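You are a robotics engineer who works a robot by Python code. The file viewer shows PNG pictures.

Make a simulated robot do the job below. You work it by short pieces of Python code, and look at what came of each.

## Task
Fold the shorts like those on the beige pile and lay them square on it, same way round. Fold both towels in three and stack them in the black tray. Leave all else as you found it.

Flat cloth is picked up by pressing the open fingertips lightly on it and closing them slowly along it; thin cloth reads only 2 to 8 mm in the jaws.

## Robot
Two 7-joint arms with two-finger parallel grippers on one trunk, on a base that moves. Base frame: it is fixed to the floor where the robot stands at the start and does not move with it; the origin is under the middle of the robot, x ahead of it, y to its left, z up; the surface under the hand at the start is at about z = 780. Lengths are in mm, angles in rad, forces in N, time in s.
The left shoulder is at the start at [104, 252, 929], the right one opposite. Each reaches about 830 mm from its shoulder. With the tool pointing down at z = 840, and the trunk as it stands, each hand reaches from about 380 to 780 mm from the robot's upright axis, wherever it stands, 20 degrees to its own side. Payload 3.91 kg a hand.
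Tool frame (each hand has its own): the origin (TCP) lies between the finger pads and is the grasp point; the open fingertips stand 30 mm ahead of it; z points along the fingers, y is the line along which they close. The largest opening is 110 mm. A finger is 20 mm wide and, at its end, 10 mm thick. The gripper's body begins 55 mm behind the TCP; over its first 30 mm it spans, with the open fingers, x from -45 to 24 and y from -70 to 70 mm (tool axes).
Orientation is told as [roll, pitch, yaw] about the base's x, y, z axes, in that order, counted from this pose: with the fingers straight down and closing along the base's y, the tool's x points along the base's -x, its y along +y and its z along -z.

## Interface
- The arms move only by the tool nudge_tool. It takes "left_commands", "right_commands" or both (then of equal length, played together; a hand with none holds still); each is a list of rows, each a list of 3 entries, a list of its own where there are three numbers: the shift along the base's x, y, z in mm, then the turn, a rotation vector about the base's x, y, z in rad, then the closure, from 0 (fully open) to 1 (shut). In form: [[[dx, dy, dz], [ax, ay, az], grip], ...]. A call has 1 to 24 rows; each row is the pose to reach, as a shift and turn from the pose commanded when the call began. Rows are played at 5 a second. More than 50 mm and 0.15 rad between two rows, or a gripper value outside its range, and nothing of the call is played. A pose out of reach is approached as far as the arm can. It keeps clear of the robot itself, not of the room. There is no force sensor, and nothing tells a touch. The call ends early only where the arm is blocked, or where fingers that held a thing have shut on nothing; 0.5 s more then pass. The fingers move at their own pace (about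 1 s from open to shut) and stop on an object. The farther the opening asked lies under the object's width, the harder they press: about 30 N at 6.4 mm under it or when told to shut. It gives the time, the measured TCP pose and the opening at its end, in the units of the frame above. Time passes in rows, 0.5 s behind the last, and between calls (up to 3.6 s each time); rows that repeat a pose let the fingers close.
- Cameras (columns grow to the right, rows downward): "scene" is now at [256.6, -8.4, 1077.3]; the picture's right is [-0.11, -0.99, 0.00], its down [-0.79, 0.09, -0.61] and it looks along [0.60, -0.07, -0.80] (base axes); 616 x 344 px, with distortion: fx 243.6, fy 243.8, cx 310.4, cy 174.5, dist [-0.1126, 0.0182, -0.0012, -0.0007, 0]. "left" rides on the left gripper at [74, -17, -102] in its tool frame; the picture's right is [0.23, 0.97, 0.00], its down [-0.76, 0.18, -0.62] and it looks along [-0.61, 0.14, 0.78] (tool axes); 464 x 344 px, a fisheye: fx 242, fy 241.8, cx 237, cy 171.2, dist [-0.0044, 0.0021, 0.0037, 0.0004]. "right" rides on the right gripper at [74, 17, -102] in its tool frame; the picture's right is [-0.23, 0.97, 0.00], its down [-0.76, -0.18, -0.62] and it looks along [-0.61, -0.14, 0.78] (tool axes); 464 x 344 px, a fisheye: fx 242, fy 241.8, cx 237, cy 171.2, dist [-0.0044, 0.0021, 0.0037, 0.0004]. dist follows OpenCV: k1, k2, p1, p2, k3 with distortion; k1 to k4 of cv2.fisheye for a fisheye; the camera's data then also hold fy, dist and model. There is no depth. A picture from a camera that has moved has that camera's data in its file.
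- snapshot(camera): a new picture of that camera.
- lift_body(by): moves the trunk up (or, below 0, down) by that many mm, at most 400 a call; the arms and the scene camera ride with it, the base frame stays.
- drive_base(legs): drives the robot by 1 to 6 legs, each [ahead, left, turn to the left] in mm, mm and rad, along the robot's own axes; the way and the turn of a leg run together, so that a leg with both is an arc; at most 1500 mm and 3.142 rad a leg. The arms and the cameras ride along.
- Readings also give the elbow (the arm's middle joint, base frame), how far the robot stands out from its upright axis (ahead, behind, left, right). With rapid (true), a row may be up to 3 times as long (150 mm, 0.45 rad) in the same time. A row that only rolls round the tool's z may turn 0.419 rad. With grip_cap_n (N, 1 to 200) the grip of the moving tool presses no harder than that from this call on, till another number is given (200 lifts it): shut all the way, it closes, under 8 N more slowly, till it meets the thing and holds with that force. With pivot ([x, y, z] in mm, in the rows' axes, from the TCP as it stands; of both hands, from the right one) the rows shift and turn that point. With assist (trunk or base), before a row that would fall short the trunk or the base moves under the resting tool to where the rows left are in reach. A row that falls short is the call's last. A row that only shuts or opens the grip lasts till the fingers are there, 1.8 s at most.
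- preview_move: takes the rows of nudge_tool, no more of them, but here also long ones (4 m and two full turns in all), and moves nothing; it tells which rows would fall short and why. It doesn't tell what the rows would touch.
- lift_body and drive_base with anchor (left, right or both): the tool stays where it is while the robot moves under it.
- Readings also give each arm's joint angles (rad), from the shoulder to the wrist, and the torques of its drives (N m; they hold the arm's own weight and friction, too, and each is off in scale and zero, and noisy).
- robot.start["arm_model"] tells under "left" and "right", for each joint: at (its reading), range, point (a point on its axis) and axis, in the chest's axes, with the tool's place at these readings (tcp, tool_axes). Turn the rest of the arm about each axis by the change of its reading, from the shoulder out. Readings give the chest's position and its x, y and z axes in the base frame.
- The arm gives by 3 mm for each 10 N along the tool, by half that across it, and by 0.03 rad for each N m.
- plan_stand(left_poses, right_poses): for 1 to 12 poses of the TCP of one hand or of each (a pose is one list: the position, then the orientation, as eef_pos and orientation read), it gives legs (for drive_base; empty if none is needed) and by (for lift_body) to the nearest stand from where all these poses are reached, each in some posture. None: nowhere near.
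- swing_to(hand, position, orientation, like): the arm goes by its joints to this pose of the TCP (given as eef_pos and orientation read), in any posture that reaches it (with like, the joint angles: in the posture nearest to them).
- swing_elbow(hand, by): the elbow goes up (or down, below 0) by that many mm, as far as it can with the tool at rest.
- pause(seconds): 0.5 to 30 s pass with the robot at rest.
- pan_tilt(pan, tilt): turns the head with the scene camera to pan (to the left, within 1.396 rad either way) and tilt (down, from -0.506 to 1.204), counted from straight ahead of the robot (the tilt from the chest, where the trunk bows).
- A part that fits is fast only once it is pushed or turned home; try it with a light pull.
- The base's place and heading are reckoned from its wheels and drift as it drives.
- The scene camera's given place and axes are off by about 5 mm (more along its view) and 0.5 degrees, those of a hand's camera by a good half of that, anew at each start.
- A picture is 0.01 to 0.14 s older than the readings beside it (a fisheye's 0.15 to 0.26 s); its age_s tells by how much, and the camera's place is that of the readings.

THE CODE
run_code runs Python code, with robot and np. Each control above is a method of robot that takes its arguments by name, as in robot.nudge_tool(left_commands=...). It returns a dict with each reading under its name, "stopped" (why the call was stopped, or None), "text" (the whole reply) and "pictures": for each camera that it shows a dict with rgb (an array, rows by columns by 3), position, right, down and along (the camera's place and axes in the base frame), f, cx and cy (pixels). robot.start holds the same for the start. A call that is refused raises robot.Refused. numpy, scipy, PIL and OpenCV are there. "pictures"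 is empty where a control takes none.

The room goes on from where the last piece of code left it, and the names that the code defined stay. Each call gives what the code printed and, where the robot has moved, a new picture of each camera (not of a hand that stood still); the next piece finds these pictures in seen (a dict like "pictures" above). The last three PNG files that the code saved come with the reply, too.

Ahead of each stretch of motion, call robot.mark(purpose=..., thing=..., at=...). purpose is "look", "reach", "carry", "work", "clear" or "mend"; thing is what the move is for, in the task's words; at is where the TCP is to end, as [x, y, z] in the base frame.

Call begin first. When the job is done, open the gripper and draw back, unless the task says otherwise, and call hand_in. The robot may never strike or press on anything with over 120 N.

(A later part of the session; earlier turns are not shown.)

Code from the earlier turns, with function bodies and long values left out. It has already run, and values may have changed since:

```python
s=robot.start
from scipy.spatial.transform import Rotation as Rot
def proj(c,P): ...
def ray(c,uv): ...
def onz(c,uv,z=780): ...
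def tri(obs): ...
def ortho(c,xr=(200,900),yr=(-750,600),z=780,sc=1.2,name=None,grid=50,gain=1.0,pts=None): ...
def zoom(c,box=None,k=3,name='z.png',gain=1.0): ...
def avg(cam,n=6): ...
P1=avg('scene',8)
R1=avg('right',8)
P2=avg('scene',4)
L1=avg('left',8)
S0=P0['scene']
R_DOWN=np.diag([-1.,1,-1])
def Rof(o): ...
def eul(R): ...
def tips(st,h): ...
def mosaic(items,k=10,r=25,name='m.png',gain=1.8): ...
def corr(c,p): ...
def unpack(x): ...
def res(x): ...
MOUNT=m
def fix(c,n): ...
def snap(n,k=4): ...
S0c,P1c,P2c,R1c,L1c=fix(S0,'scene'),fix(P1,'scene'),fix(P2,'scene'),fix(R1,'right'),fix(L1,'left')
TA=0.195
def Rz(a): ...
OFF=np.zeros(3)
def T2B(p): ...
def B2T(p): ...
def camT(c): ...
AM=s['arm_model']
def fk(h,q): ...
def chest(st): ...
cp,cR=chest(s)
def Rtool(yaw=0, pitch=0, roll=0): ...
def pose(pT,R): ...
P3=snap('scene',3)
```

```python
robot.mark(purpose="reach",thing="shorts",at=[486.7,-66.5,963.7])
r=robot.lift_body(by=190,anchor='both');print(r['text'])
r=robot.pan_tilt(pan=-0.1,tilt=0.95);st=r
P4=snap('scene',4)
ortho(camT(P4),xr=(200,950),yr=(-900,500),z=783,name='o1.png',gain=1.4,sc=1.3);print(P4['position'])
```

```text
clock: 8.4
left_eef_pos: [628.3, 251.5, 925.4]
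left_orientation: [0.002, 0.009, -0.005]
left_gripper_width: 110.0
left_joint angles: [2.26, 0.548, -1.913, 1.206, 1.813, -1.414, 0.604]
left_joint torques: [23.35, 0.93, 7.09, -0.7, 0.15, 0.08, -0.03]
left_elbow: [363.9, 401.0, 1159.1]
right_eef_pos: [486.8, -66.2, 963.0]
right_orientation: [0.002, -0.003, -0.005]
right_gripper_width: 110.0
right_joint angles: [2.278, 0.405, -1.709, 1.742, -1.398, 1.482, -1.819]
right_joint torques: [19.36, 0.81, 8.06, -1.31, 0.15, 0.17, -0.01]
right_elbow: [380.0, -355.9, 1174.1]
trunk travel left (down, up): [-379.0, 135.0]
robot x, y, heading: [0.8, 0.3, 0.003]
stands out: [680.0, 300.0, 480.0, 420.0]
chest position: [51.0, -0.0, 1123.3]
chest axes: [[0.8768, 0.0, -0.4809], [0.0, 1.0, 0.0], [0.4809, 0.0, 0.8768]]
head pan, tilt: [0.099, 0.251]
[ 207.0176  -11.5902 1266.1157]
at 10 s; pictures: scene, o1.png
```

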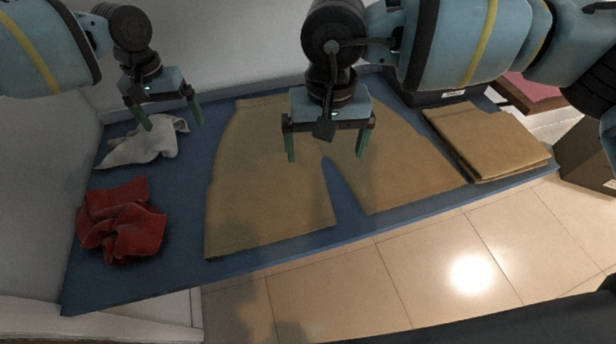

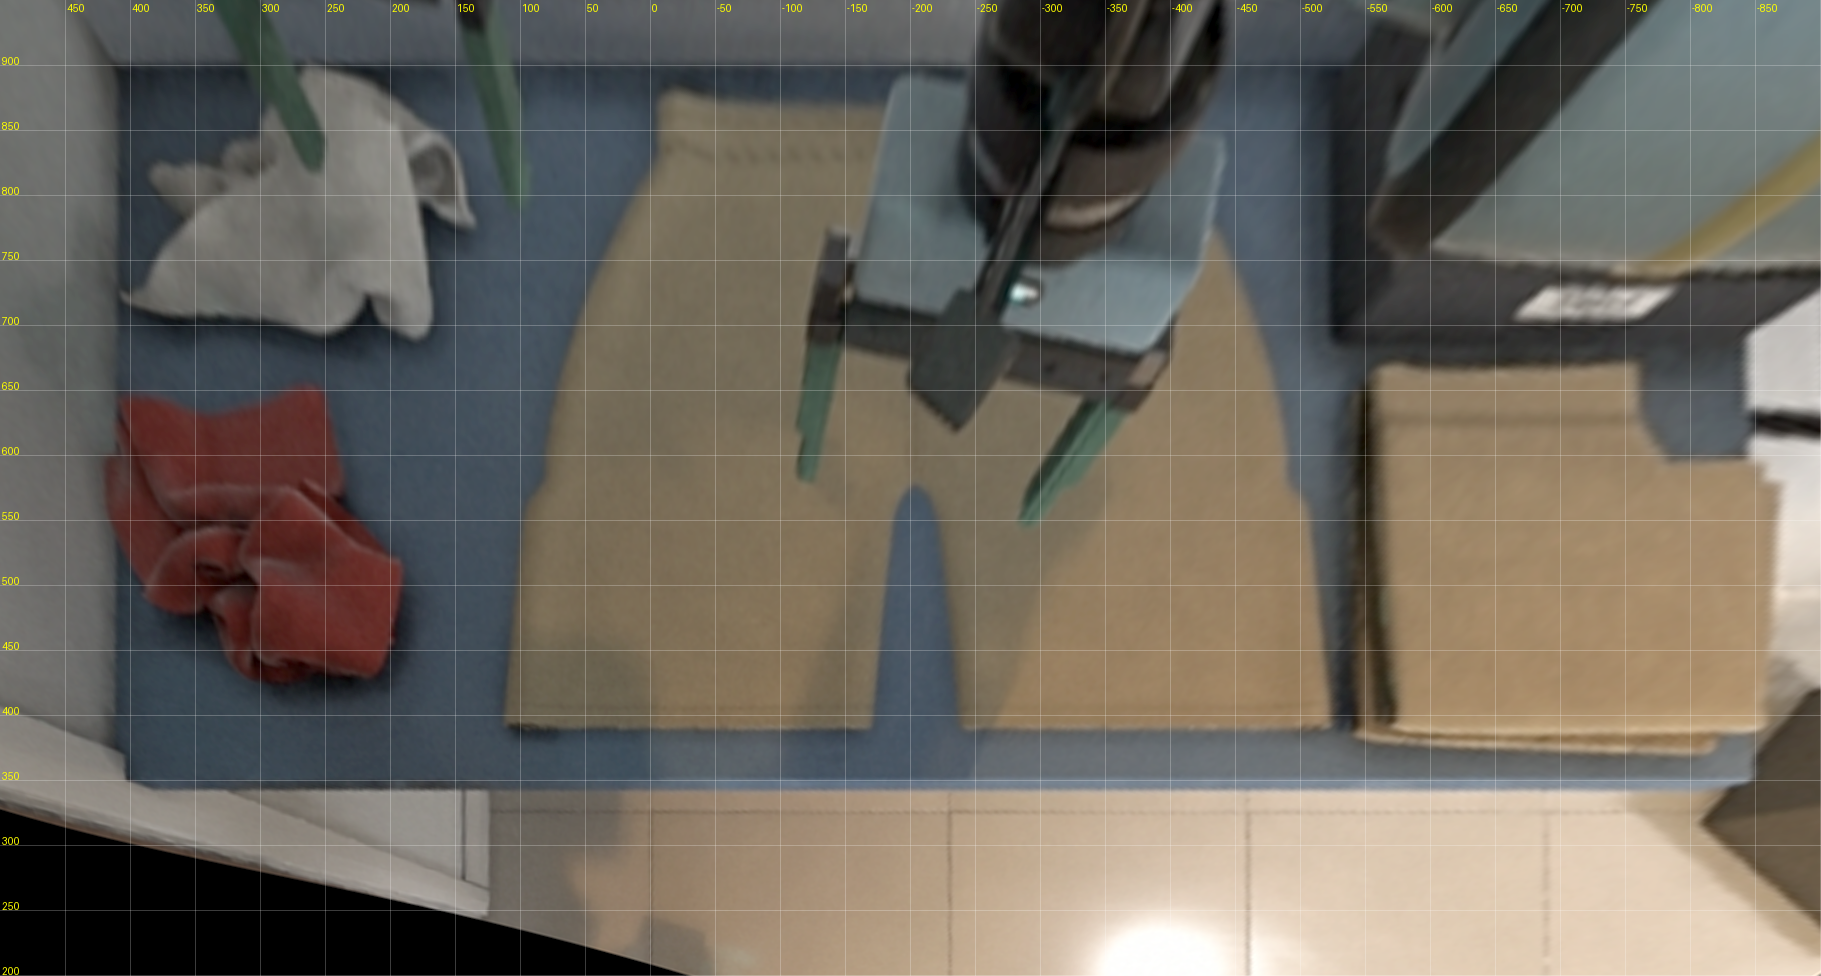

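```python
P4=snap('scene',10)
zoom(P4,(400,70,580,200),k=9,name='z1.png',gain=1.3)
def pixT(c,p): return proj(c,T2B(p))[0]
def triT(obs):
    P,e=tri(obs);return B2T(P).round(1),e
def onT(c,uv,z=783): return B2T(onz(c,uv,z)).round(1)
def fromortho(c,u,v,z): return pixT(c,[u,v,z])
# features read from the ortho pictures
G={'waistR':[(S0c,(683,-782,783)),(P4,(672,-760,783)),(P1c,(659,-736,800))],
'waistL':[(S0c,(680,-570,783)),(P4,(668,-560,783)),(P1c,(655,-543,800))],
'notch':[(S0c,(602,-806,783)),(P4,(595,-785,783)),(P1c,(584,-762,800))],
'nearL':[(S0c,(393,-594,783)),(P4,(392,-575,783)),(P1c,(385,-555,800))],
'nearR':[(P4,(391,-857,783)),(P1c,(387,-831,800))],
'lowL':[(S0c,(385,-549,783)),(P4,(385,-545,783)),(P1c,(378,-520,800))]}
for k,o in G.items(): print(k,triT([(c,fromortho(c,*p)) for c,p in o]))
```

```text
waistR (array([ 650.2, -725.7,  805.7]), [[-0.1, -0.1], [-0.3, -0.0], [0.4, -0.1]])
waistL (array([ 653.7, -541.6,  800.1]), [[0.9, 0.2], [-0.5, -0.4], [0.0, 0.3]])
notch (array([ 577.7, -752.3,  804.3]), [[-0.1, -0.3], [-0.1, -0.0], [0.2, 0.1]])
nearL (array([ 381.7, -547.2,  807.5]), [[-0.6, 0.2], [-0.2, 0.3], [0.3, -0.7]])
nearR (array([ 383.9, -822.1,  803.8]), [[-0.3, -0.3], [0.4, 0.1]])
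lowL (array([ 382.5, -536.2,  789.9]), [[-0.6, -0.1], [-0.6, 0.1], [0.8, -0.6]])
at 10 s; pictures: z1.png
```

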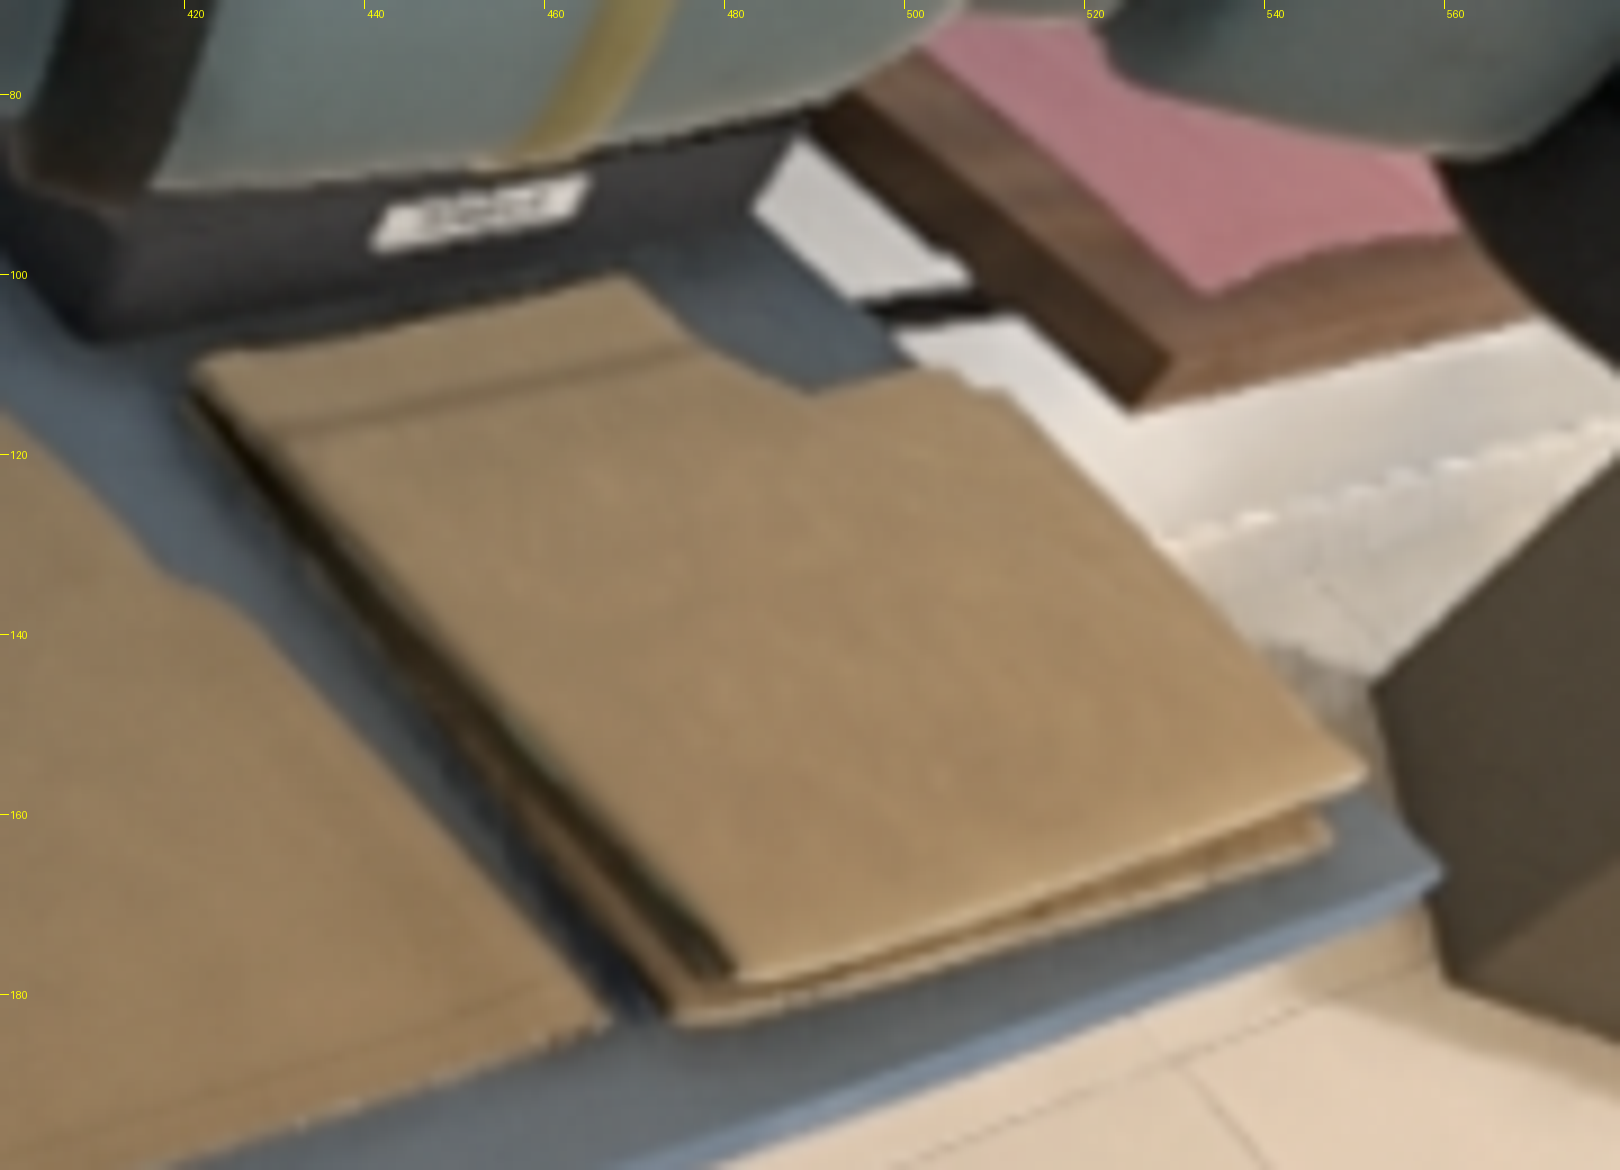

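```python
from scipy.spatial.transform import Slerp
CMD={}
def sync(r,hands=('left','right')):
    global st
    st=r
    for h in hands: CMD[h]=[np.array(r[h+'_eef_pos'],float),Rof(r[h+'_orientation']),CMD[h][2] if h in CMD else 0.0]
sync(st)
def G(w): return float(np.clip(1-w/110.,0,1))
def stand():
    x,y,hd=st['robot x, y, heading'];p=B2T([x,y,0]);return p[0],p[1],hd-TA
def row(h,pB,RB,g):
    return [list(map(float,pB-CMD[h][0])),list(map(float,Rot.from_matrix(RB@CMD[h][1].T).as_rotvec())),float(g)]
def prev(L=None,Rr=None,at=None):
    # L,Rr: lists of (pT,R_T,width); at: hypothetical stand (u,v,phi)
    u0,v0_,f0=stand()
    def cv(p,R):
        p=np.array(p,float)
        if at is not None:
            p=Rz(f0-at[2])@(p-[at[0],at[1],0])+[u0,v0_,0];R=Rz(f0-at[2])@R
        return T2B(p),Rz(TA)@R
    kw={}
    for h,l in(('left',L),('right',Rr)):
        if l: kw[h+'_commands']=[row(h,*cv(p,R),G(w)) for p,R,w in l]
    return robot.preview_move(**kw)
V0=-204
def tcp_from_tip(tip,R):
    return np.array(tip,float)-30*R[:,2]
def fold_pose(th,uA=845,uB=415,rA=150,rB=265,pA=.55,rollA=0,rollB=0,k=1.0):
    RA=Rtool(0,pA,rollA);RB=Rtool(0,0,rollB)
    A=tcp_from_tip([uA,V0+rA*np.cos(th),788+k*rA*np.sin(th)],RA)
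    B=tcp_from_tip([uB,V0+rB*np.cos(th),785+k*rB*np.sin(th)],RB)
    return (B,RB,40),(A,RA,40)
def test(at,ths,**kw):
    ps=[fold_pose(t,rollA=kw.get('ra',0)*t/np.pi,rollB=kw.get('rb',0)*t/np.pi,pA=kw.get('pA',.55)) for t in ths]
    return prev([p[0] for p in ps],[p[1] for p in ps],at)
r=test((100,-150,.3),np.linspace(0,np.pi,10));print(r)
```

```text
{'stopped': None, 'text': "left hand would fall short: row 5, 6, 7, 8, 9, 10 (row 5: the arm would meet the robot's body; short by 43.0 mm and 0.0 rad; no clear posture reaches the last pose from here; it does with the base 0.0 mm ahead and -300.0 to the left; with assist the robot looks for a place from which the rows are in reach)", 'left hand would fall short': "row 5, 6, 7, 8, 9, 10 (row 5: the arm would meet the robot's body; short by 43.0 mm and 0.0 rad; no clear posture reaches the last pose from here; it does with the base 0.0 mm ahead and -300.0 to the left; with assist the robot looks for a place from which the rows are in reach)", 'pictures': {}}
at 10 s; pictures: scene
```

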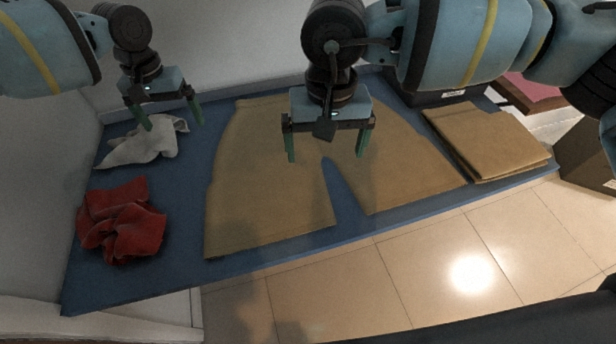

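```python
import re,time
def short(r):
    o=[]
    for h in('left','right'):
        k=h+' hand would fall short'
        if k in r: o.append(h[0]+':'+r[k].split(';')[0][:110])
    return ' | '.join(o) if o else 'ok'
t0=time.time()
for at in [(100,-250,.3),(100,-300,.2),(130,-300,.3),(100,-350,.3),(100,-350,.1),(130,-400,.2),(100,-450,.3),(100,-550,.3),(100,-600,.4),(100,-650,.5),(130,-700,.6)]:
    print(at,short(test(at,np.linspace(0,np.pi,10))))
print(time.time()-t0)
```

```text
(100, -250, 0.3) l:row 6, 7, 8, 9, 10 (row 6: the arm would meet the robot's body | r:row 1, 2 (row 1: the arm is stretched
(100, -300, 0.2) l:row 8, 9, 10 (row 8: the arm would meet the robot's body | r:row 1, 2, 3, 4 (row 1: the arm would meet the robot's body
(130, -300, 0.3) l:row 6, 7, 8, 9, 10 (row 6: the arm would meet the robot's body | r:row 1, 2, 3 (row 1: the arm is stretched
(100, -350, 0.3) l:row 9, 10 (row 9: the arm would meet the robot's body | r:row 1, 2, 3, 4, 5 (row 1: the arm would meet the robot's body
(100, -350, 0.1) r:row 1, 2, 3, 4, 5, 6 (row 1: the arm would meet the robot's body
(130, -400, 0.2) l:row 7, 8, 9, 10 (row 7: the arm would meet the robot's body | r:row 1, 2, 3, 4, 5, 6 (row 1: the arm would meet the robot's body
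(100, -450, 0.3) r:row 1, 2, 3, 4, 5, 6, 7 (row 1: the arm would meet the robot's body
(100, -550, 0.3) r:row 1, 2, 3, 4, 5, 6, 7, 8, 9, 10 (row 1: the arm would meet the robot's body
(100, -600, 0.4) r:row 1, 2, 3, 4, 5, 6, 7, 8, 9, 10 (row 1: the arm would meet the robot's body
(100, -650, 0.5) r:row 1, 2, 3, 4, 5, 6, 7, 8, 9, 10 (row 1: the arm would meet the robot's body
(130, -700, 0.6) r:row 1, 2, 3, 4, 5, 6, 7, 8, 9, 10 (row 1: the arm is stretched
5.180305480957031
at 10 s; pictures: scene
```

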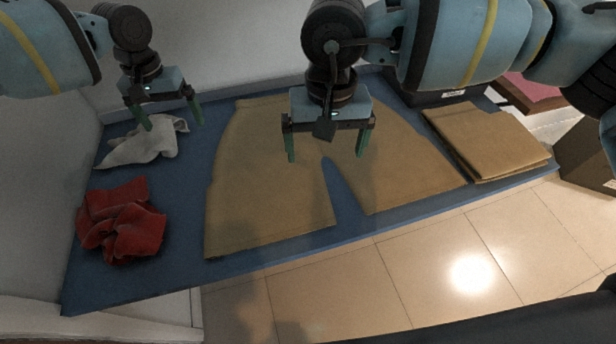

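```python
def fkJ(h,q):
    A=AM[h];R=np.eye(3);t=np.zeros(3);pts=[];axs=[]
    for i in range(7):
        p=np.array(A['point'][i]);ax=np.array(A['axis'][i]);ax=ax/np.linalg.norm(ax)
        pts.append(R@p+t);axs.append(R@ax)
        a=q[i]-A['at'][i];K=np.array([[0,-ax[2],ax[1]],[ax[2],0,-ax[0]],[-ax[1],ax[0],0]])
        Ri=np.eye(3)+np.sin(a)*K+(1-np.cos(a))*K@K
        t=t+R@(p-Ri@p);R=R@Ri
    p=R@np.array(A['tcp'])+t;pts=np.array(pts);axs=np.array(axs)
    J=np.vstack([np.cross(axs,p-pts).T/300,axs.T])
    return p,R@np.array(A['tool_axes']).T,pts,J
def ik(h,pc,Rc,q0,n=40):
    q=np.array(q0,float);lo,hi=np.array(AM[h]['range']).T
    for it in range(n):
        p,R,pts,J=fkJ(h,q)
        e=np.r_[(pc-p)/300,Rot.from_matrix(Rc@R.T).as_rotvec()]
        if np.linalg.norm(e)<2e-3:break
        dq=J.T@np.linalg.solve(J@J.T+2e-3*np.eye(6),e)
        dq*=min(1,.3/np.abs(dq).max());q=np.clip(q+dq,lo+.03,hi-.03)
    return q,np.linalg.norm(e)*300,pts,p
def segd(a,b,c,d):
    t=np.linspace(0,1,9)[:,None];P=a+(b-a)*t;Q=c+(d-c)*t
    return np.linalg.norm(P[:,None]-Q[None],axis=2).min()
def model(L,Rr,at=None,q0=None,verbose=False):
    at=at or stand();cp,cR=chest(st)
    x,y,hd=st['robot x, y, heading'];cp=Rz(-hd)@(cp-[x,y,0]);cR=Rz(-hd)@cR
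    cpT=Rz(at[2])@cp+[at[0],at[1],0];cRT=Rz(at[2])@cR
    q=q0 or {h:st[h+'_joint angles'] for h in('left','right')};q=dict(q);out=[]
    for l,r in zip(L,Rr):
        ch={};er={}
        for h,(p,R,w) in(('left',l),('right',r)):
            q[h],er[h],pts,pp=ik(h,cRT.T@(np.array(p)-cpT),cRT.T@R,q[h])
            ch[h]=np.array([pts[1],pts[3],pts[5],pp])@cRT.T+cpT
        d=min(segd(*ch['left'][i:i+2],*ch['right'][j:j+2]) for i in range(3) for j in range(3))
        out.append((round(d),round(er['left']),round(er['right']),round(ch['left'][:,1].max())))
        if verbose: print(out[-1],'L',ch['left'][1:3].round().tolist(),'R',ch['right'][1:3].round().tolist(),q['left'].round(2),q['right'].round(2))
    return out,q
def both(at,ths,pA=.55,ra=0,rb=0):
    ps=[fold_pose(t,rollA=ra*t/np.pi,rollB=rb*t/np.pi,pA=pA) for t in ths]
    L=[p[0] for p in ps];Rr=[p[1] for p in ps]
    return short(prev(L,Rr,at)),model(L,Rr,at)[0]
for at in [(100,-150,.3),(100,-200,.3),(80,-150,.2),(80,-100,.1),(100,-150,.1),(100,-100,0),(60,-150,.3)]:
    print(at,*both(at,np.radians([0,30,60,75])))
for at in [(100,-450,.3),(100,-500,.3),(100,-550,.3),(100,-600,.3),(100,-550,.45),(70,-550,.45),(100,-600,.45),(100,-650,.45),(100,-650,.6)]:
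    print(at,*both(at,np.radians([105,120,150,180]),ra=.4,rb=.3))
```

```text
(100, -150, 0.3) l:row 4 (row 4: the arm would meet the robot's body [(324, 0, 0, 332), (320, 0, 0, 315), (298, 0, 0, 231), (261, 0, 0, 170)]
(100, -200, 0.3) ok [(314, 0, 1, 319), (316, 0, 0, 303), (298, 0, 0, 225), (284, 0, 0, 166)]
(80, -150, 0.2) ok [(271, 0, 1, 333), (295, 0, 0, 316), (275, 0, 0, 232), (257, 0, 0, 170)]
(80, -100, 0.1) ok [(248, 0, 1, 342), (280, 0, 0, 324), (257, 0, 0, 235), (230, 0, 0, 173)]
(100, -150, 0.1) r:row 1, 2 (row 1: the arm would meet the robot's body [(277, 0, 11, 341), (245, 0, 65, 323), (158, 0, 169, 234), (101, 0, 207, 172)]
(100, -100, 0) r:row 1, 2 (row 1: the arm would meet the robot's body [(260, 0, 11, 343), (234, 0, 51, 324), (143, 0, 131, 233), (86, 0, 176, 170)]
(60, -150, 0.3) ok [(293, 0, 0, 321), (300, 0, 0, 305), (277, 0, 0, 224), (253, 0, 0, 163)]
(100, -450, 0.3) l:row 4 (row 4: the arm would meet the robot's body [(247, 0, 0, -20), (246, 0, 0, -84), (176, 0, 1, -189), (169, 10, 0, -189)]
(100, -500, 0.3) r:row 1, 2 (row 1: the arm is stretched [(230, 0, 18, -30), (149, 0, 99, -89), (140, 0, 484, -205), (187, 0, 537, -239)]
(100, -550, 0.3) r:row 1, 2, 3 (row 1: the arm is stretched [(265, 0, 73, -46), (216, 0, 26, -96), (86, 0, 236, -205), (208, 0, 462, -281)]
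(100, -600, 0.3) r:row 1, 2, 3, 4 (row 1: the arm would meet the robot's body [(300, 0, 131, -69), (251, 0, 83, -108), (170, 0, 17, -206), (117, 0, 5, -279)]
(100, -550, 0.45) r:row 1 (row 1: the arm is stretched [(237, 0, 11, -64), (122, 0, 322, -110), (85, 0, 391, -210), (234, 0, 617, -281)]
(70, -550, 0.45) r:row 1, 2 (row 1: the arm is stretched [(234, 0, 35, -75), (183, 0, 2, -119), (194, 0, 0, -214), (183, 0, 0, -280)]
(100, -600, 0.45) r:row 1, 2 (row 1: the arm would meet the robot's body [(251, 0, 50, -88), (226, 0, 18, -125), (89, 0, 381, -214), (164, 0, 434, -281)]
(100, -650, 0.45) r:row 1, 2, 3, 4 (row 1: the arm is stretched [(272, 1, 93, -117), (237, 0, 58, -145), (176, 0, 8, -219), (122, 0, 0, -280)]
(100, -650, 0.6) r:row 1, 2 (row 1: the arm is stretched [(261, 0, 49, -141), (237, 0, 16, -167), (79, 0, 424, -234), (180, 0, 520, -290)]
at 10 s; pictures: scene
```

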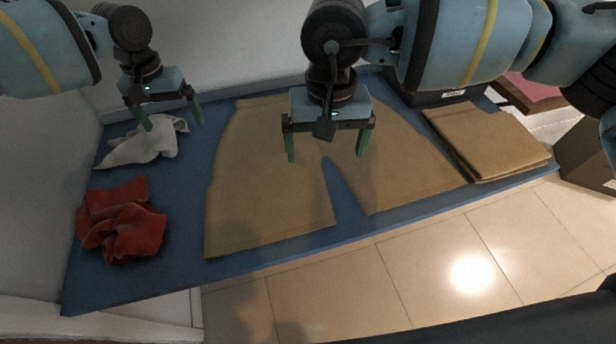

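```python
def leg(a,b):
    D=(Rz(-a[2])@np.array([b[0]-a[0],b[1]-a[1],0]))[:2];th=b[2]-a[2]
    if abs(th)>1e-4:
        M=np.array([[np.sin(th),-(1-np.cos(th))],[1-np.cos(th),np.sin(th)]])/th;D=np.linalg.solve(M,D)
    return [float(D[0]),float(D[1]),float(th)]
def show(r=None):
    r=r or st
    for h in('left','right'):
        print(h,'T',B2T(r[h+'_eef_pos']).round(1),'cmd',B2T(CMD[h][0]).round(1),'z',(Rz(-TA)@Rof(r[h+'_orientation']))[:,2].round(2),'w',r[h+'_gripper_width'],'elbow',B2T(r[h+'_elbow']).round(),'tq',r[h+'_joint torques'],'q',r[h+'_joint angles'])
    print('stand',np.round(stand(),3),'stopped',r.get('stopped'),'t',r['clock'],'chest z',r['chest position'][2])
def drive(*ways,anchor=None):
    a=stand();legs=[]
    for b in ways: legs.append(leg(a,b));a=b
    old={h:(B2T(CMD[h][0])) for h in CMD}
    r=robot.drive_base(legs=legs,**({'anchor':anchor} if anchor else {}))
    sync(r);print(legs);show();return r
robot.mark(purpose="reach",thing="shorts",at=list(T2B([415,80,815])))
r=drive((15,-90,-0.17),(105,-205,0.3))
print(r['text'])
```

```text
[[30.252640866739597, -86.12148320079508, 0.021999999999999992], [83.10298893717864, -121.72027374670985, 0.47]]
left T [638.2 209.1 926.4] cmd [638.2 209.1 926.4] z [-0.01 -0.   -1.  ] w 110.0 elbow [ 343.  280. 1160.] tq [22.46, -0.37, 7.26, -1.39, 0.2, 0.02, -0.02] q [2.26, 0.55, -1.913, 1.206, 1.813, -1.414, 0.604]
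right T [ 590.2 -135.4  963.8] cmd [ 590.2 -135.4  963.8] z [ 0.  0. -1.] w 110.0 elbow [ 568. -444. 1175.] tq [18.91, 0.63, 8.03, -1.55, 0.1, 0.05, -0.05] q [2.279, 0.405, -1.709, 1.744, -1.398, 1.482, -1.819]
stand [ 106.487 -202.981    0.276] stopped None t 13.2 chest z 1123.3
clock: 13.2
left_eef_pos: [585.6, 328.8, 926.4]
left_orientation: [0.0, 0.009, 0.469]
left_gripper_width: 110.0
left_joint angles: [2.26, 0.55, -1.913, 1.206, 1.813, -1.414, 0.604]
left_joint torques: [22.46, -0.37, 7.26, -1.39, 0.2, 0.02, -0.02]
left_elbow: [282.0, 341.2, 1160.0]
right_eef_pos: [605.3, -18.5, 963.8]
right_orientation: [0.002, -0.005, 0.47]
right_gripper_width: 110.0
right_joint angles: [2.279, 0.405, -1.709, 1.744, -1.398, 1.482, -1.819]
right_joint torques: [18.91, 0.63, 8.03, -1.55, 0.1, 0.05, -0.05]
right_elbow: [643.1, -325.1, 1175.2]
trunk travel left (down, up): [-378.0, 136.0]
robot x, y, heading: [143.8, -178.5, 0.471]
stands out: [680.0, 300.0, 480.0, 420.0]
chest position: [187.3, -159.1, 1123.3]
chest axes: [[0.7797, 0.4012, -0.4807], [-0.4576, 0.8892, -0.0001], [0.4274, 0.2201, 0.8769]]
head pan, tilt: [-0.098, 0.951]
at 13 s; pictures: scene, right, left
```

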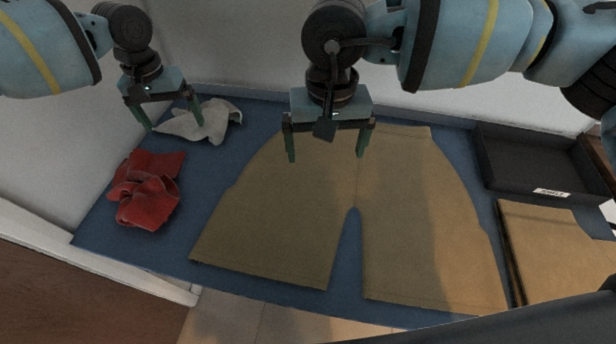

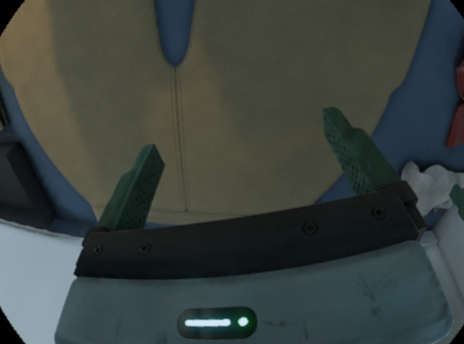

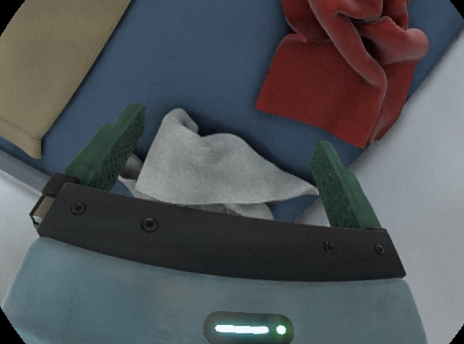

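```python
P5=snap('scene',6);R5=snap('right',4);L5=snap('left',4)
ortho(camT(P5),xr=(300,950),yr=(-900,500),z=783,name='o1.png',gain=1.4,sc=1.3)
ortho(camT(R5),xr=(450,950),yr=(-600,300),z=785,name='o2.png',gain=1.6,sc=1.6)
ortho(camT(L5),xr=(450,950),yr=(-200,500),z=785,name='o3.png',gain=1.4,sc=2);
```

```text
at 13 s; pictures: o1.png, o2.png, o3.png
```

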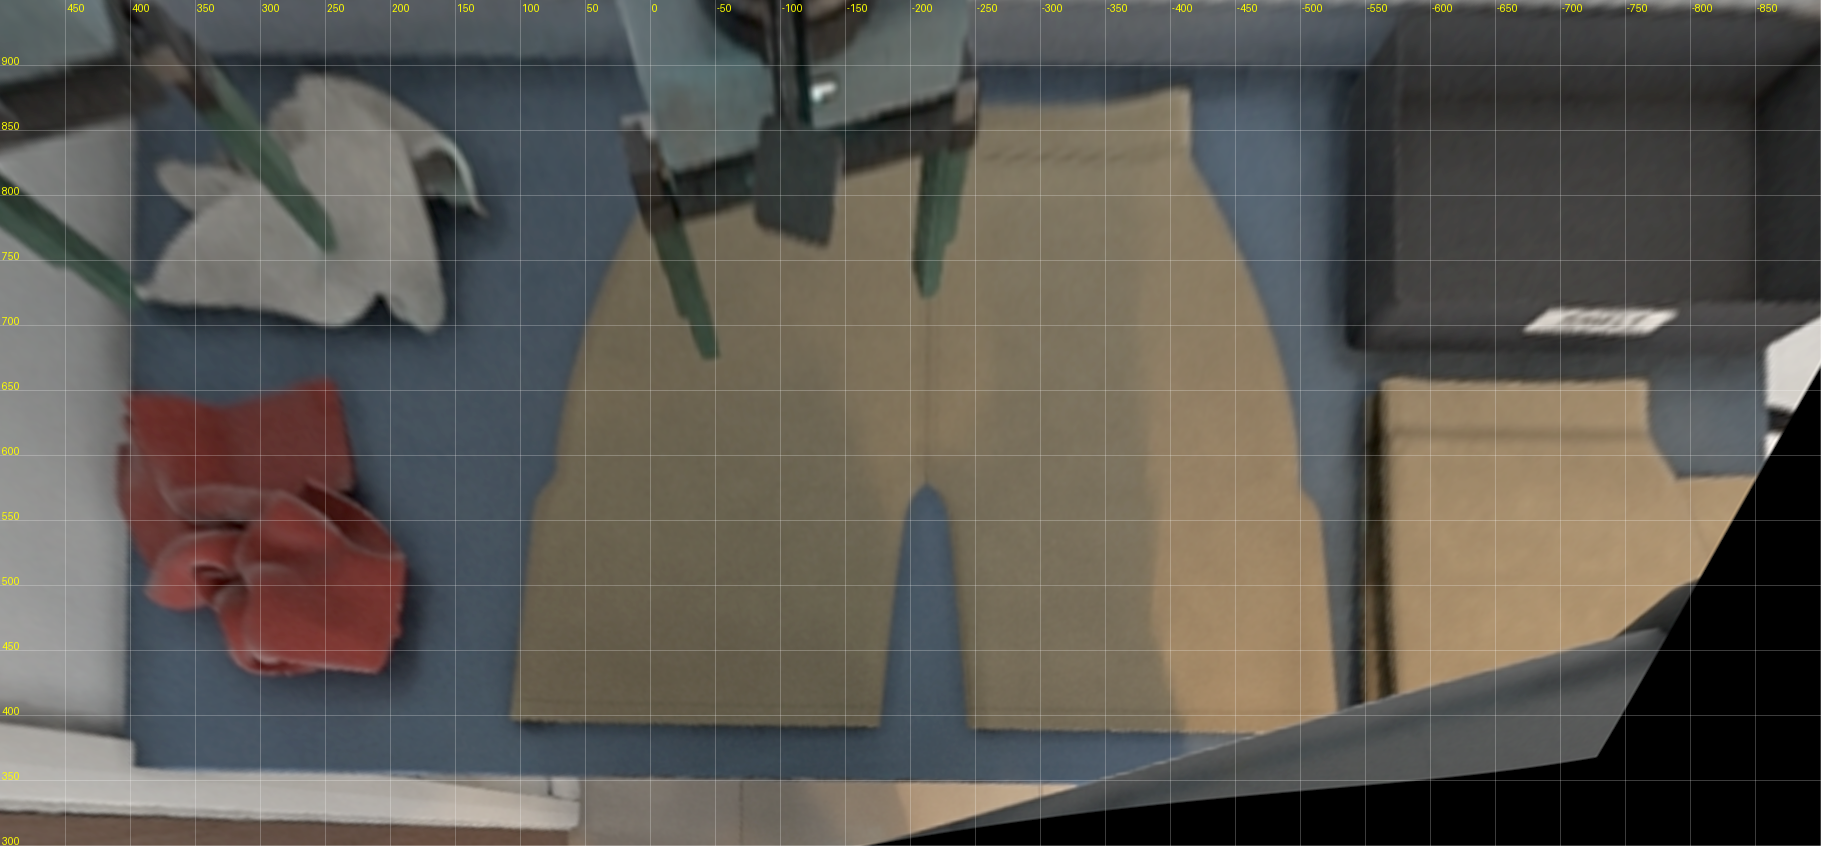

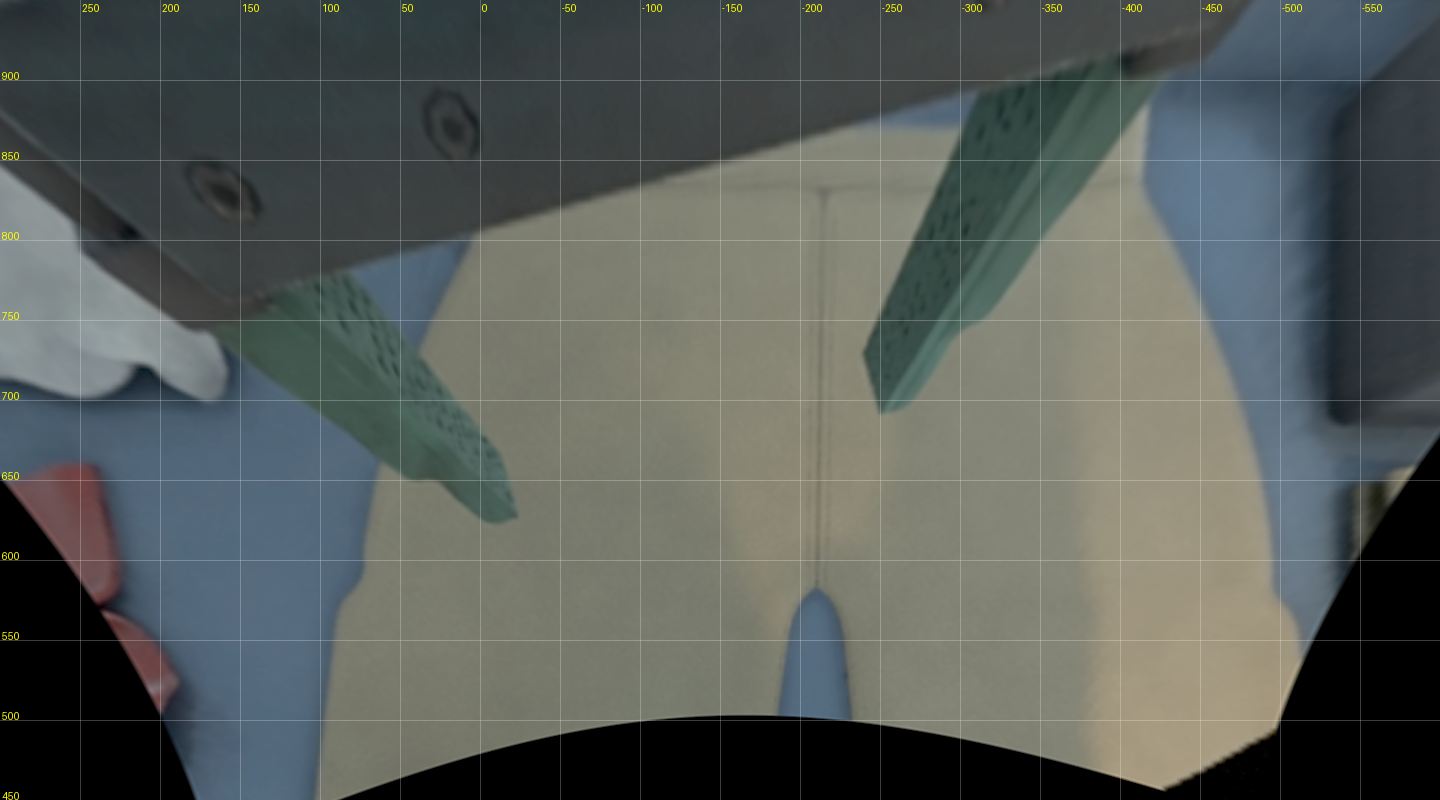

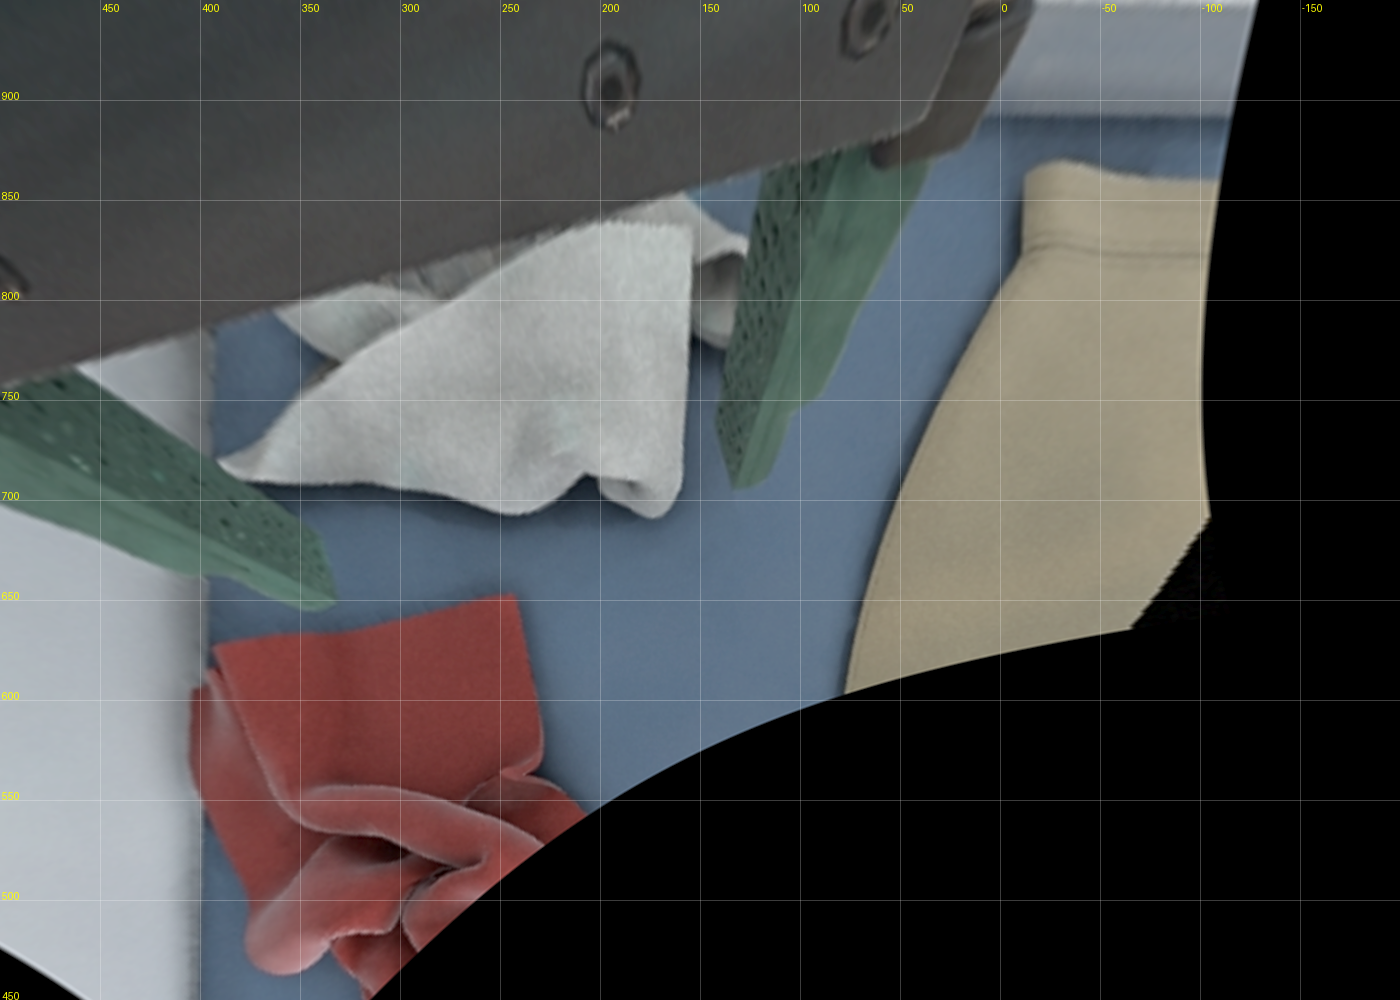

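```python
def rereg(obs,true):
    global TA,OFF
    B=np.array([T2B([*p,0])[:2] for p in obs]);T=np.array(true,float)
    b,t=B-B.mean(0),T-T.mean(0)
    TA=float(np.arctan2((t[:,0]*b[:,1]-t[:,1]*b[:,0]).sum(),(t*b).sum()))
    OFF=np.r_[B.mean(0)-(Rz(TA)@np.r_[T.mean(0),0])[:2],0]
    print('TA',TA,'OFF',OFF,'res',(B2T(np.c_[B,np.zeros(len(B))])[:,:2]-T).round(1).tolist(),'stand',np.round(stand(),3))
rereg([(577,-212),(396,107),(389,-245),(361,397),(682,-535),(391,-176)],[(576,-204),(391,111),(390,-238),(351,403),(686,-526),(390,-169)])
def cur(h): return B2T(CMD[h][0]),Rz(-TA)@CMD[h][1],110*(1-CMD[h][2])
def interp(keys,n,ease=True,smooth=True):
    # keys: [(p,R,w)...] incl. start; n rows along a spline by chord length
    from scipy.interpolate import PchipInterpolator
    P=np.array([k[0] for k in keys],float);W=np.array([k[2] for k in keys],float)
    Rs=Rot.from_matrix(np.array([k[1] for k in keys]))
    d=np.linalg.norm(np.diff(P,axis=0),axis=1);da=(Rs[1:]*Rs[:-1].inv()).magnitude()*300
    t=np.r_[0,np.cumsum(np.maximum(np.maximum(d,da),1e-3))];t/=t[-1]
    x=np.arange(1,n+1)/n
    if ease: x=0.5*x+0.5*(3*x**2-2*x**3)
    x=np.clip(x,0,1)
    pp=PchipInterpolator(t,P)(x) if smooth else np.stack([np.interp(x,t,P[:,i]) for i in range(3)],1)
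    RR=Slerp(t,Rs)(x).as_matrix();ww=np.interp(x,t,W)
    return [(a,b,c) for a,b,c in zip(pp,RR,ww)]
def need(keys,step):
    P=np.array([k[0] for k in keys],float);Rs=Rot.from_matrix(np.array([k[1] for k in keys]))
    d=np.linalg.norm(np.diff(P,axis=0),axis=1);da=(Rs[1:]*Rs[:-1].inv()).magnitude()*300
    return max(1,int(np.ceil(np.maximum(d,da).sum()*1.27/step)))
def plan(L=None,Rr=None,step=40,n=None):
    ks={h:[cur(h)]+list(k) for h,k in(('left',L),('right',Rr)) if k}
    n=n or max(need(k,step) for k in ks.values())
    o={h:interp(k,n) for h,k in ks.items()}
    return o.get('left'),o.get('right')
def play(L=None,Rr=None,quiet=False,**kw):
    global st
    n=len(L or Rr)
    for i in range(0,n,24):
        a={};last={}
        for h,l in(('left',L),('right',Rr)):
            if l:
                seg=l[i:i+24];a[h+'_commands']=[row(h,T2B(p),Rz(TA)@R,G(w)) for p,R,w in seg];last[h]=seg[-1]
        r=robot.nudge_tool(**a,**kw);st=r
        for h,(p,R,w) in last.items(): CMD[h]=[T2B(p),Rz(TA)@R,G(w)]
        bad=r['stopped'] or 'short' in r['text']
        if bad:
            print('!!',r['text'][:1500]);sync(r,tuple(last));break
    if not quiet: show()
    return r
def go(L=None,Rr=None,step=40,n=None,check=True,**kw):
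    l,r=plan(L,Rr,step,n)
    if check:
        k=max(1,int(np.ceil(len(l or r)/24)))
        sub=lambda x:x and x[::-1][::k][::-1]
        m=short(prev(sub(l),sub(r)))
        if m!='ok': print('PREVIEW',m);return None
    return play(l,r,**kw)
RA=Rtool(0,.55);RB=Rtool(0,0)
tipA=np.array([842,-38,788]);tipB=np.array([418,78,785])
Lk=[(tcp_from_tip(tipB+[0,0,55],RB),RB,44)];Rk=[(tcp_from_tip(tipA+[-15,0,55],RA),RA,44)]
l,r_=plan(Lk,Rk);print(len(l),short(prev(l,r_)));model(l,r_,verbose=True);
```

```text
TA 0.18062263769110296 OFF [3.5072 0.5162 0.    ] res [[0.4, 0.4], [-0.1, 1.8], [-1.1, -1.3], [0.7, -0.7], [0.1, 1.0], [-0.1, -1.2]] stand [ 105.852 -201.306    0.29 ]
9 ok
(329, 0, 1, 294) L [[325.0, 294.0, 1162.0], [618.0, 209.0, 1112.0]] R [[571.0, -429.0, 1172.0], [596.0, -122.0, 1147.0]] [ 2.27  0.59 -1.92  1.31  1.8  -1.39  0.65] [ 2.27  0.39 -1.73  1.7  -1.44  1.46 -1.82]
(307, 0, 0, 305) L [[313.0, 305.0, 1163.0], [596.0, 194.0, 1107.0]] R [[572.0, -419.0, 1168.0], [609.0, -114.0, 1136.0]] [ 2.28  0.64 -1.93  1.45  1.78 -1.37  0.71] [ 2.26  0.36 -1.75  1.64 -1.5   1.43 -1.82]
(287, 0, 0, 315) L [[301.0, 315.0, 1165.0], [569.0, 177.0, 1100.0]] R [[572.0, -406.0, 1163.0], [623.0, -104.0, 1123.0]] [ 2.3   0.68 -1.94  1.6   1.75 -1.35  0.77] [ 2.24  0.32 -1.77  1.55 -1.57  1.4  -1.82]
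(270, 0, 0, 323) L [[290.0, 323.0, 1165.0], [541.0, 158.0, 1092.0]] R [[572.0, -390.0, 1155.0], [639.0, -93.0, 1107.0]] [ 2.31  0.72 -1.96  1.75  1.71 -1.32  0.85] [ 2.22  0.27 -1.8   1.45 -1.65  1.35 -1.82]
(263, 0, 0, 329) L [[282.0, 329.0, 1165.0], [511.0, 139.0, 1084.0]] R [[570.0, -371.0, 1146.0], [656.0, -80.0, 1090.0]] [ 2.31  0.75 -1.97  1.89  1.67 -1.3   0.92] [ 2.19  0.22 -1.83  1.33 -1.72  1.3  -1.82]
(268, 0, 0, 333) L [[276.0, 333.0, 1164.0], [482.0, 120.0, 1077.0]] R [[567.0, -351.0, 1134.0], [673.0, -68.0, 1073.0]] [ 2.32  0.77 -1.99  2.02  1.63 -1.28  0.99] [ 2.16  0.15 -1.86  1.2  -1.78  1.25 -1.82]
(282, 0, 0, 335) L [[274.0, 335.0, 1162.0], [455.0, 102.0, 1070.0]] R [[562.0, -329.0, 1122.0], [689.0, -56.0, 1056.0]] [ 2.31  0.78 -2.    2.12  1.59 -1.26  1.06] [ 2.12  0.09 -1.88  1.06 -1.83  1.2  -1.82]
(300, 0, 0, 335) L [[275.0, 335.0, 1161.0], [434.0, 88.0, 1064.0]] R [[555.0, -308.0, 1109.0], [702.0, -46.0, 1041.0]] [ 2.31  0.78 -2.01  2.21  1.55 -1.25  1.12] [ 2.09  0.02 -1.89  0.91 -1.87  1.15 -1.84]
(310, 0, 0, 334) L [[276.0, 334.0, 1159.0], [418.0, 78.0, 1060.0]] R [[547.0, -290.0, 1098.0], [712.0, -38.0, 1031.0]] [ 2.3   0.77 -2.02  2.26  1.51 -1.25  1.17] [ 2.05 -0.04 -1.9   0.78 -1.89  1.11 -1.86]
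at 13 s; pictures: scene
```

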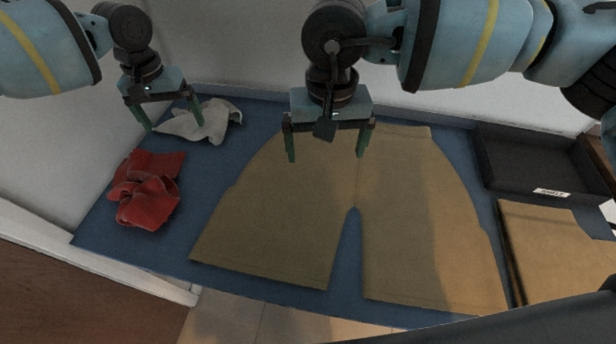

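```python
robot.mark(purpose="reach",thing="shorts",at=list(T2B(Lk[0][0])))
r=robot.swing_elbow(hand='left',by=80);st=r;show()
l,r_=plan(Lk,Rk);print(short(prev(l,r_)));o=model(l,r_)[0];print(o)
if max(x[3] for x in o)<300:
    play(l[:5],r_[:5])
```

```text
left T [631.6 218.3 926.2] cmd [631.6 218.4 926.4] z [-0.01 -0.   -1.  ] w 110.0 elbow [ 349.  237. 1236.] tq [23.45, 0.1, 4.84, -3.47, 0.07, -0.19, -0.06] q [2.539, 0.354, -2.534, 1.206, 2.347, -1.11, 0.431]
right T [ 588.9 -126.8  963.5] cmd [ 588.6 -126.8  963.8] z [ 0.  0. -1.] w 110.0 elbow [ 571. -435. 1174.] tq [19.28, 0.23, 8.07, -1.37, 0.16, 0.12, -0.06] q [2.274, 0.405, -1.707, 1.742, -1.401, 1.484, -1.819]
stand [ 105.932 -201.423    0.29 ] stopped None t 14.9 chest z 1124.0
ok
[(329, 0, 1, 243), (307, 0, 0, 250), (286, 1, 0, 257), (270, 1, 0, 263), (263, 1, 0, 267), (268, 1, 0, 268), (282, 0, 0, 267), (300, 0, 0, 264), (310, 1, 0, 260)]
left T [510.4 137.4 894.9] cmd [510.  138.5 894.3] z [-0.  0. -1.] w 72.1 elbow [ 290.  309. 1214.] tq [18.62, 0.25, 6.44, -0.79, 0.3, -0.1, -0.12] q [2.512, 0.663, -2.236, 1.894, 1.799, -1.115, 0.894]
right T [715.1 -76.7 909.7] cmd [715.4 -76.3 909.6] z [ 0.31  0.02 -0.95] w 72.1 elbow [ 570. -371. 1145.] tq [21.25, 0.7, 7.42, -1.24, -0.26, -0.09, -0.02] q [2.19, 0.215, -1.829, 1.335, -1.721, 1.309, -1.812]
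stand [ 105.932 -201.423    0.29 ] stopped None t 16.4 chest z 1123.1
at 16 s; pictures: scene, right, left
```

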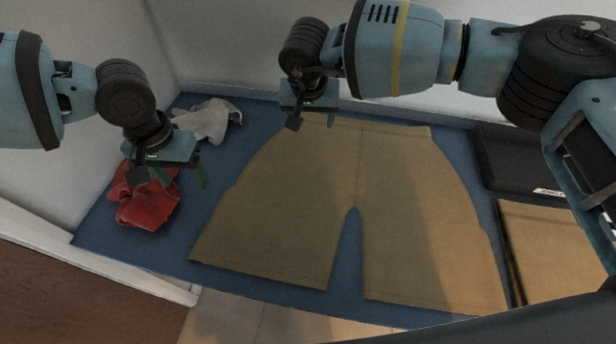

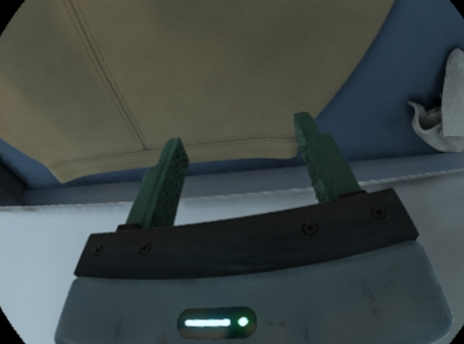

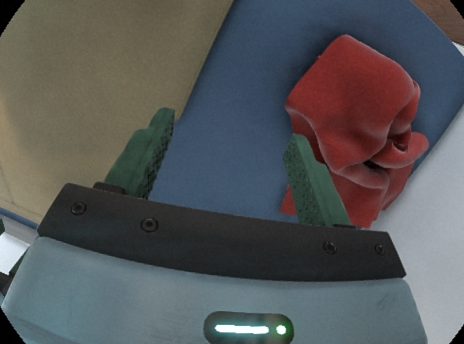

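```python
print(st['stands out'])
R6=snap('right',4);L6=snap('left',4)
def pp(tA,tB,pA=.55,ra=0,rb=0,w=40):
    RA=Rtool(0,pA,ra);RB=Rtool(0,0,rb)
    return (tcp_from_tip(tB,RB),RB,w),(tcp_from_tip(tA,RA),RA,w)
seq=[pp([835,-38,840],[418,78,840]),pp([842,-38,785],[418,78,782]),pp([842,-60,785],[418,57,782]),pp([840,-75,850],[422,20,900]),pp([838,-95,890],[424,-65,1005])]
for at in [(106,-250,.40),(110,-250,.45),(120,-250,.45),(110,-240,.40),(100,-250,.5)]:
    L=[p[0] for p in seq];Rr=[p[1] for p in seq]
    print(at,short(prev(L,Rr,at)),model(L,Rr,at)[0])
seq=[pp([838,-313,890],[424,-345,1005]),pp([840,-335,850],[422,-430,900],ra=.2),pp([842,-348,800],[418,-465,797],ra=.4),pp([832,-348,850],[418,-465,850],ra=.4)]
for at in [(100,-530,.45),(100,-550,.45),(90,-560,.5),(110,-560,.5),(100,-580,.55),(110,-520,.4),(80,-540,.45)]:
    L=[p[0] for p in seq];Rr=[p[1] for p in seq]
    print(at,short(prev(L,Rr,at)),model(L,Rr,at)[0])
```

```text
[650.0, 300.0, 520.0, 370.0]
(106, -250, 0.4) ok [(316, 0, 0, 275), (308, 0, 0, 271), (320, 0, 0, 261), (311, 0, 0, 245), (280, 0, 0, 189)]
(110, -250, 0.45) ok [(321, 0, 0, 271), (323, 0, 0, 267), (327, 0, 0, 257), (315, 0, 0, 241), (287, 0, 0, 185)]
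(120, -250, 0.45) ok [(323, 0, 0, 274), (326, 0, 0, 270), (329, 0, 0, 260), (316, 0, 0, 244), (290, 0, 0, 188)]
(110, -240, 0.4) ok [(319, 0, 0, 282), (318, 0, 0, 277), (324, 0, 0, 266), (313, 0, 0, 250), (283, 0, 0, 193)]
(100, -250, 0.5) ok [(322, 0, 0, 261), (324, 0, 0, 258), (327, 0, 0, 248), (315, 0, 0, 232), (288, 0, 0, 178)]
(100, -530, 0.45) ok [(240, 0, 0, -98), (246, 0, 0, -177), (253, 0, 0, -233), (252, 0, 0, -219)]
(100, -550, 0.45) ok [(228, 1, 0, -105), (241, 0, 0, -180), (257, 0, 0, -235), (258, 0, 0, -222)]
(90, -560, 0.5) ok [(227, 0, 0, -117), (241, 0, 0, -186), (256, 0, 0, -235), (257, 0, 0, -224)]
(110, -560, 0.5) ok [(249, 0, 0, -111), (256, 0, 0, -184), (270, 0, 0, -237), (267, 0, 0, -224)]
(100, -580, 0.55) ok [(241, 0, 0, -129), (253, 0, 0, -192), (268, 0, 0, -239), (267, 0, 0, -228)]
(110, -520, 0.4) ok [(241, 0, 0, -87), (246, 0, 0, -174), (253, 0, 0, -235), (251, 0, 0, -219)]
(80, -540, 0.45) ok [(205, 0, 0, -107), (227, 0, 0, -181), (242, 0, 0, -232), (246, 0, 0, -220)]
at 16 s; pictures: scene
```

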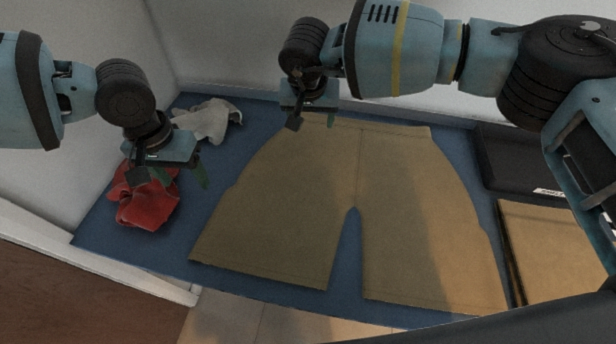

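```python
r=drive((106,-250,0.41))
P6=snap('scene',6)
ortho(camT(P6),xr=(300,950),yr=(-750,500),z=783,name='o1.png',gain=1.4,sc=1.5);
```

```text
[[-16.61174121692414, -45.6795171203127, 0.11962263769110298]]
left T [468.7 134.4 894.4] cmd [468.7 134.4 894.4] z [-0.  0. -1.] w 72.1 elbow [ 229.  279. 1214.] tq [18.67, -1.21, 6.8, -1.4, 0.22, -0.03, -0.07] q [2.51, 0.661, -2.238, 1.892, 1.801, -1.115, 0.892]
right T [697.3 -54.9 909.8] cmd [697.3 -54.9 909.8] z [ 0.31  0.05 -0.95] w 72.1 elbow [ 588. -364. 1145.] tq [21.49, 0.91, 7.46, -1.55, -0.16, -0.04, -0.05] q [2.192, 0.216, -1.829, 1.337, -1.721, 1.309, -1.81]
stand [ 103.273 -251.053    0.409] stopped None t 17.9 chest z 1123.3
at 18 s; pictures: scene, right, left, o1.png
```

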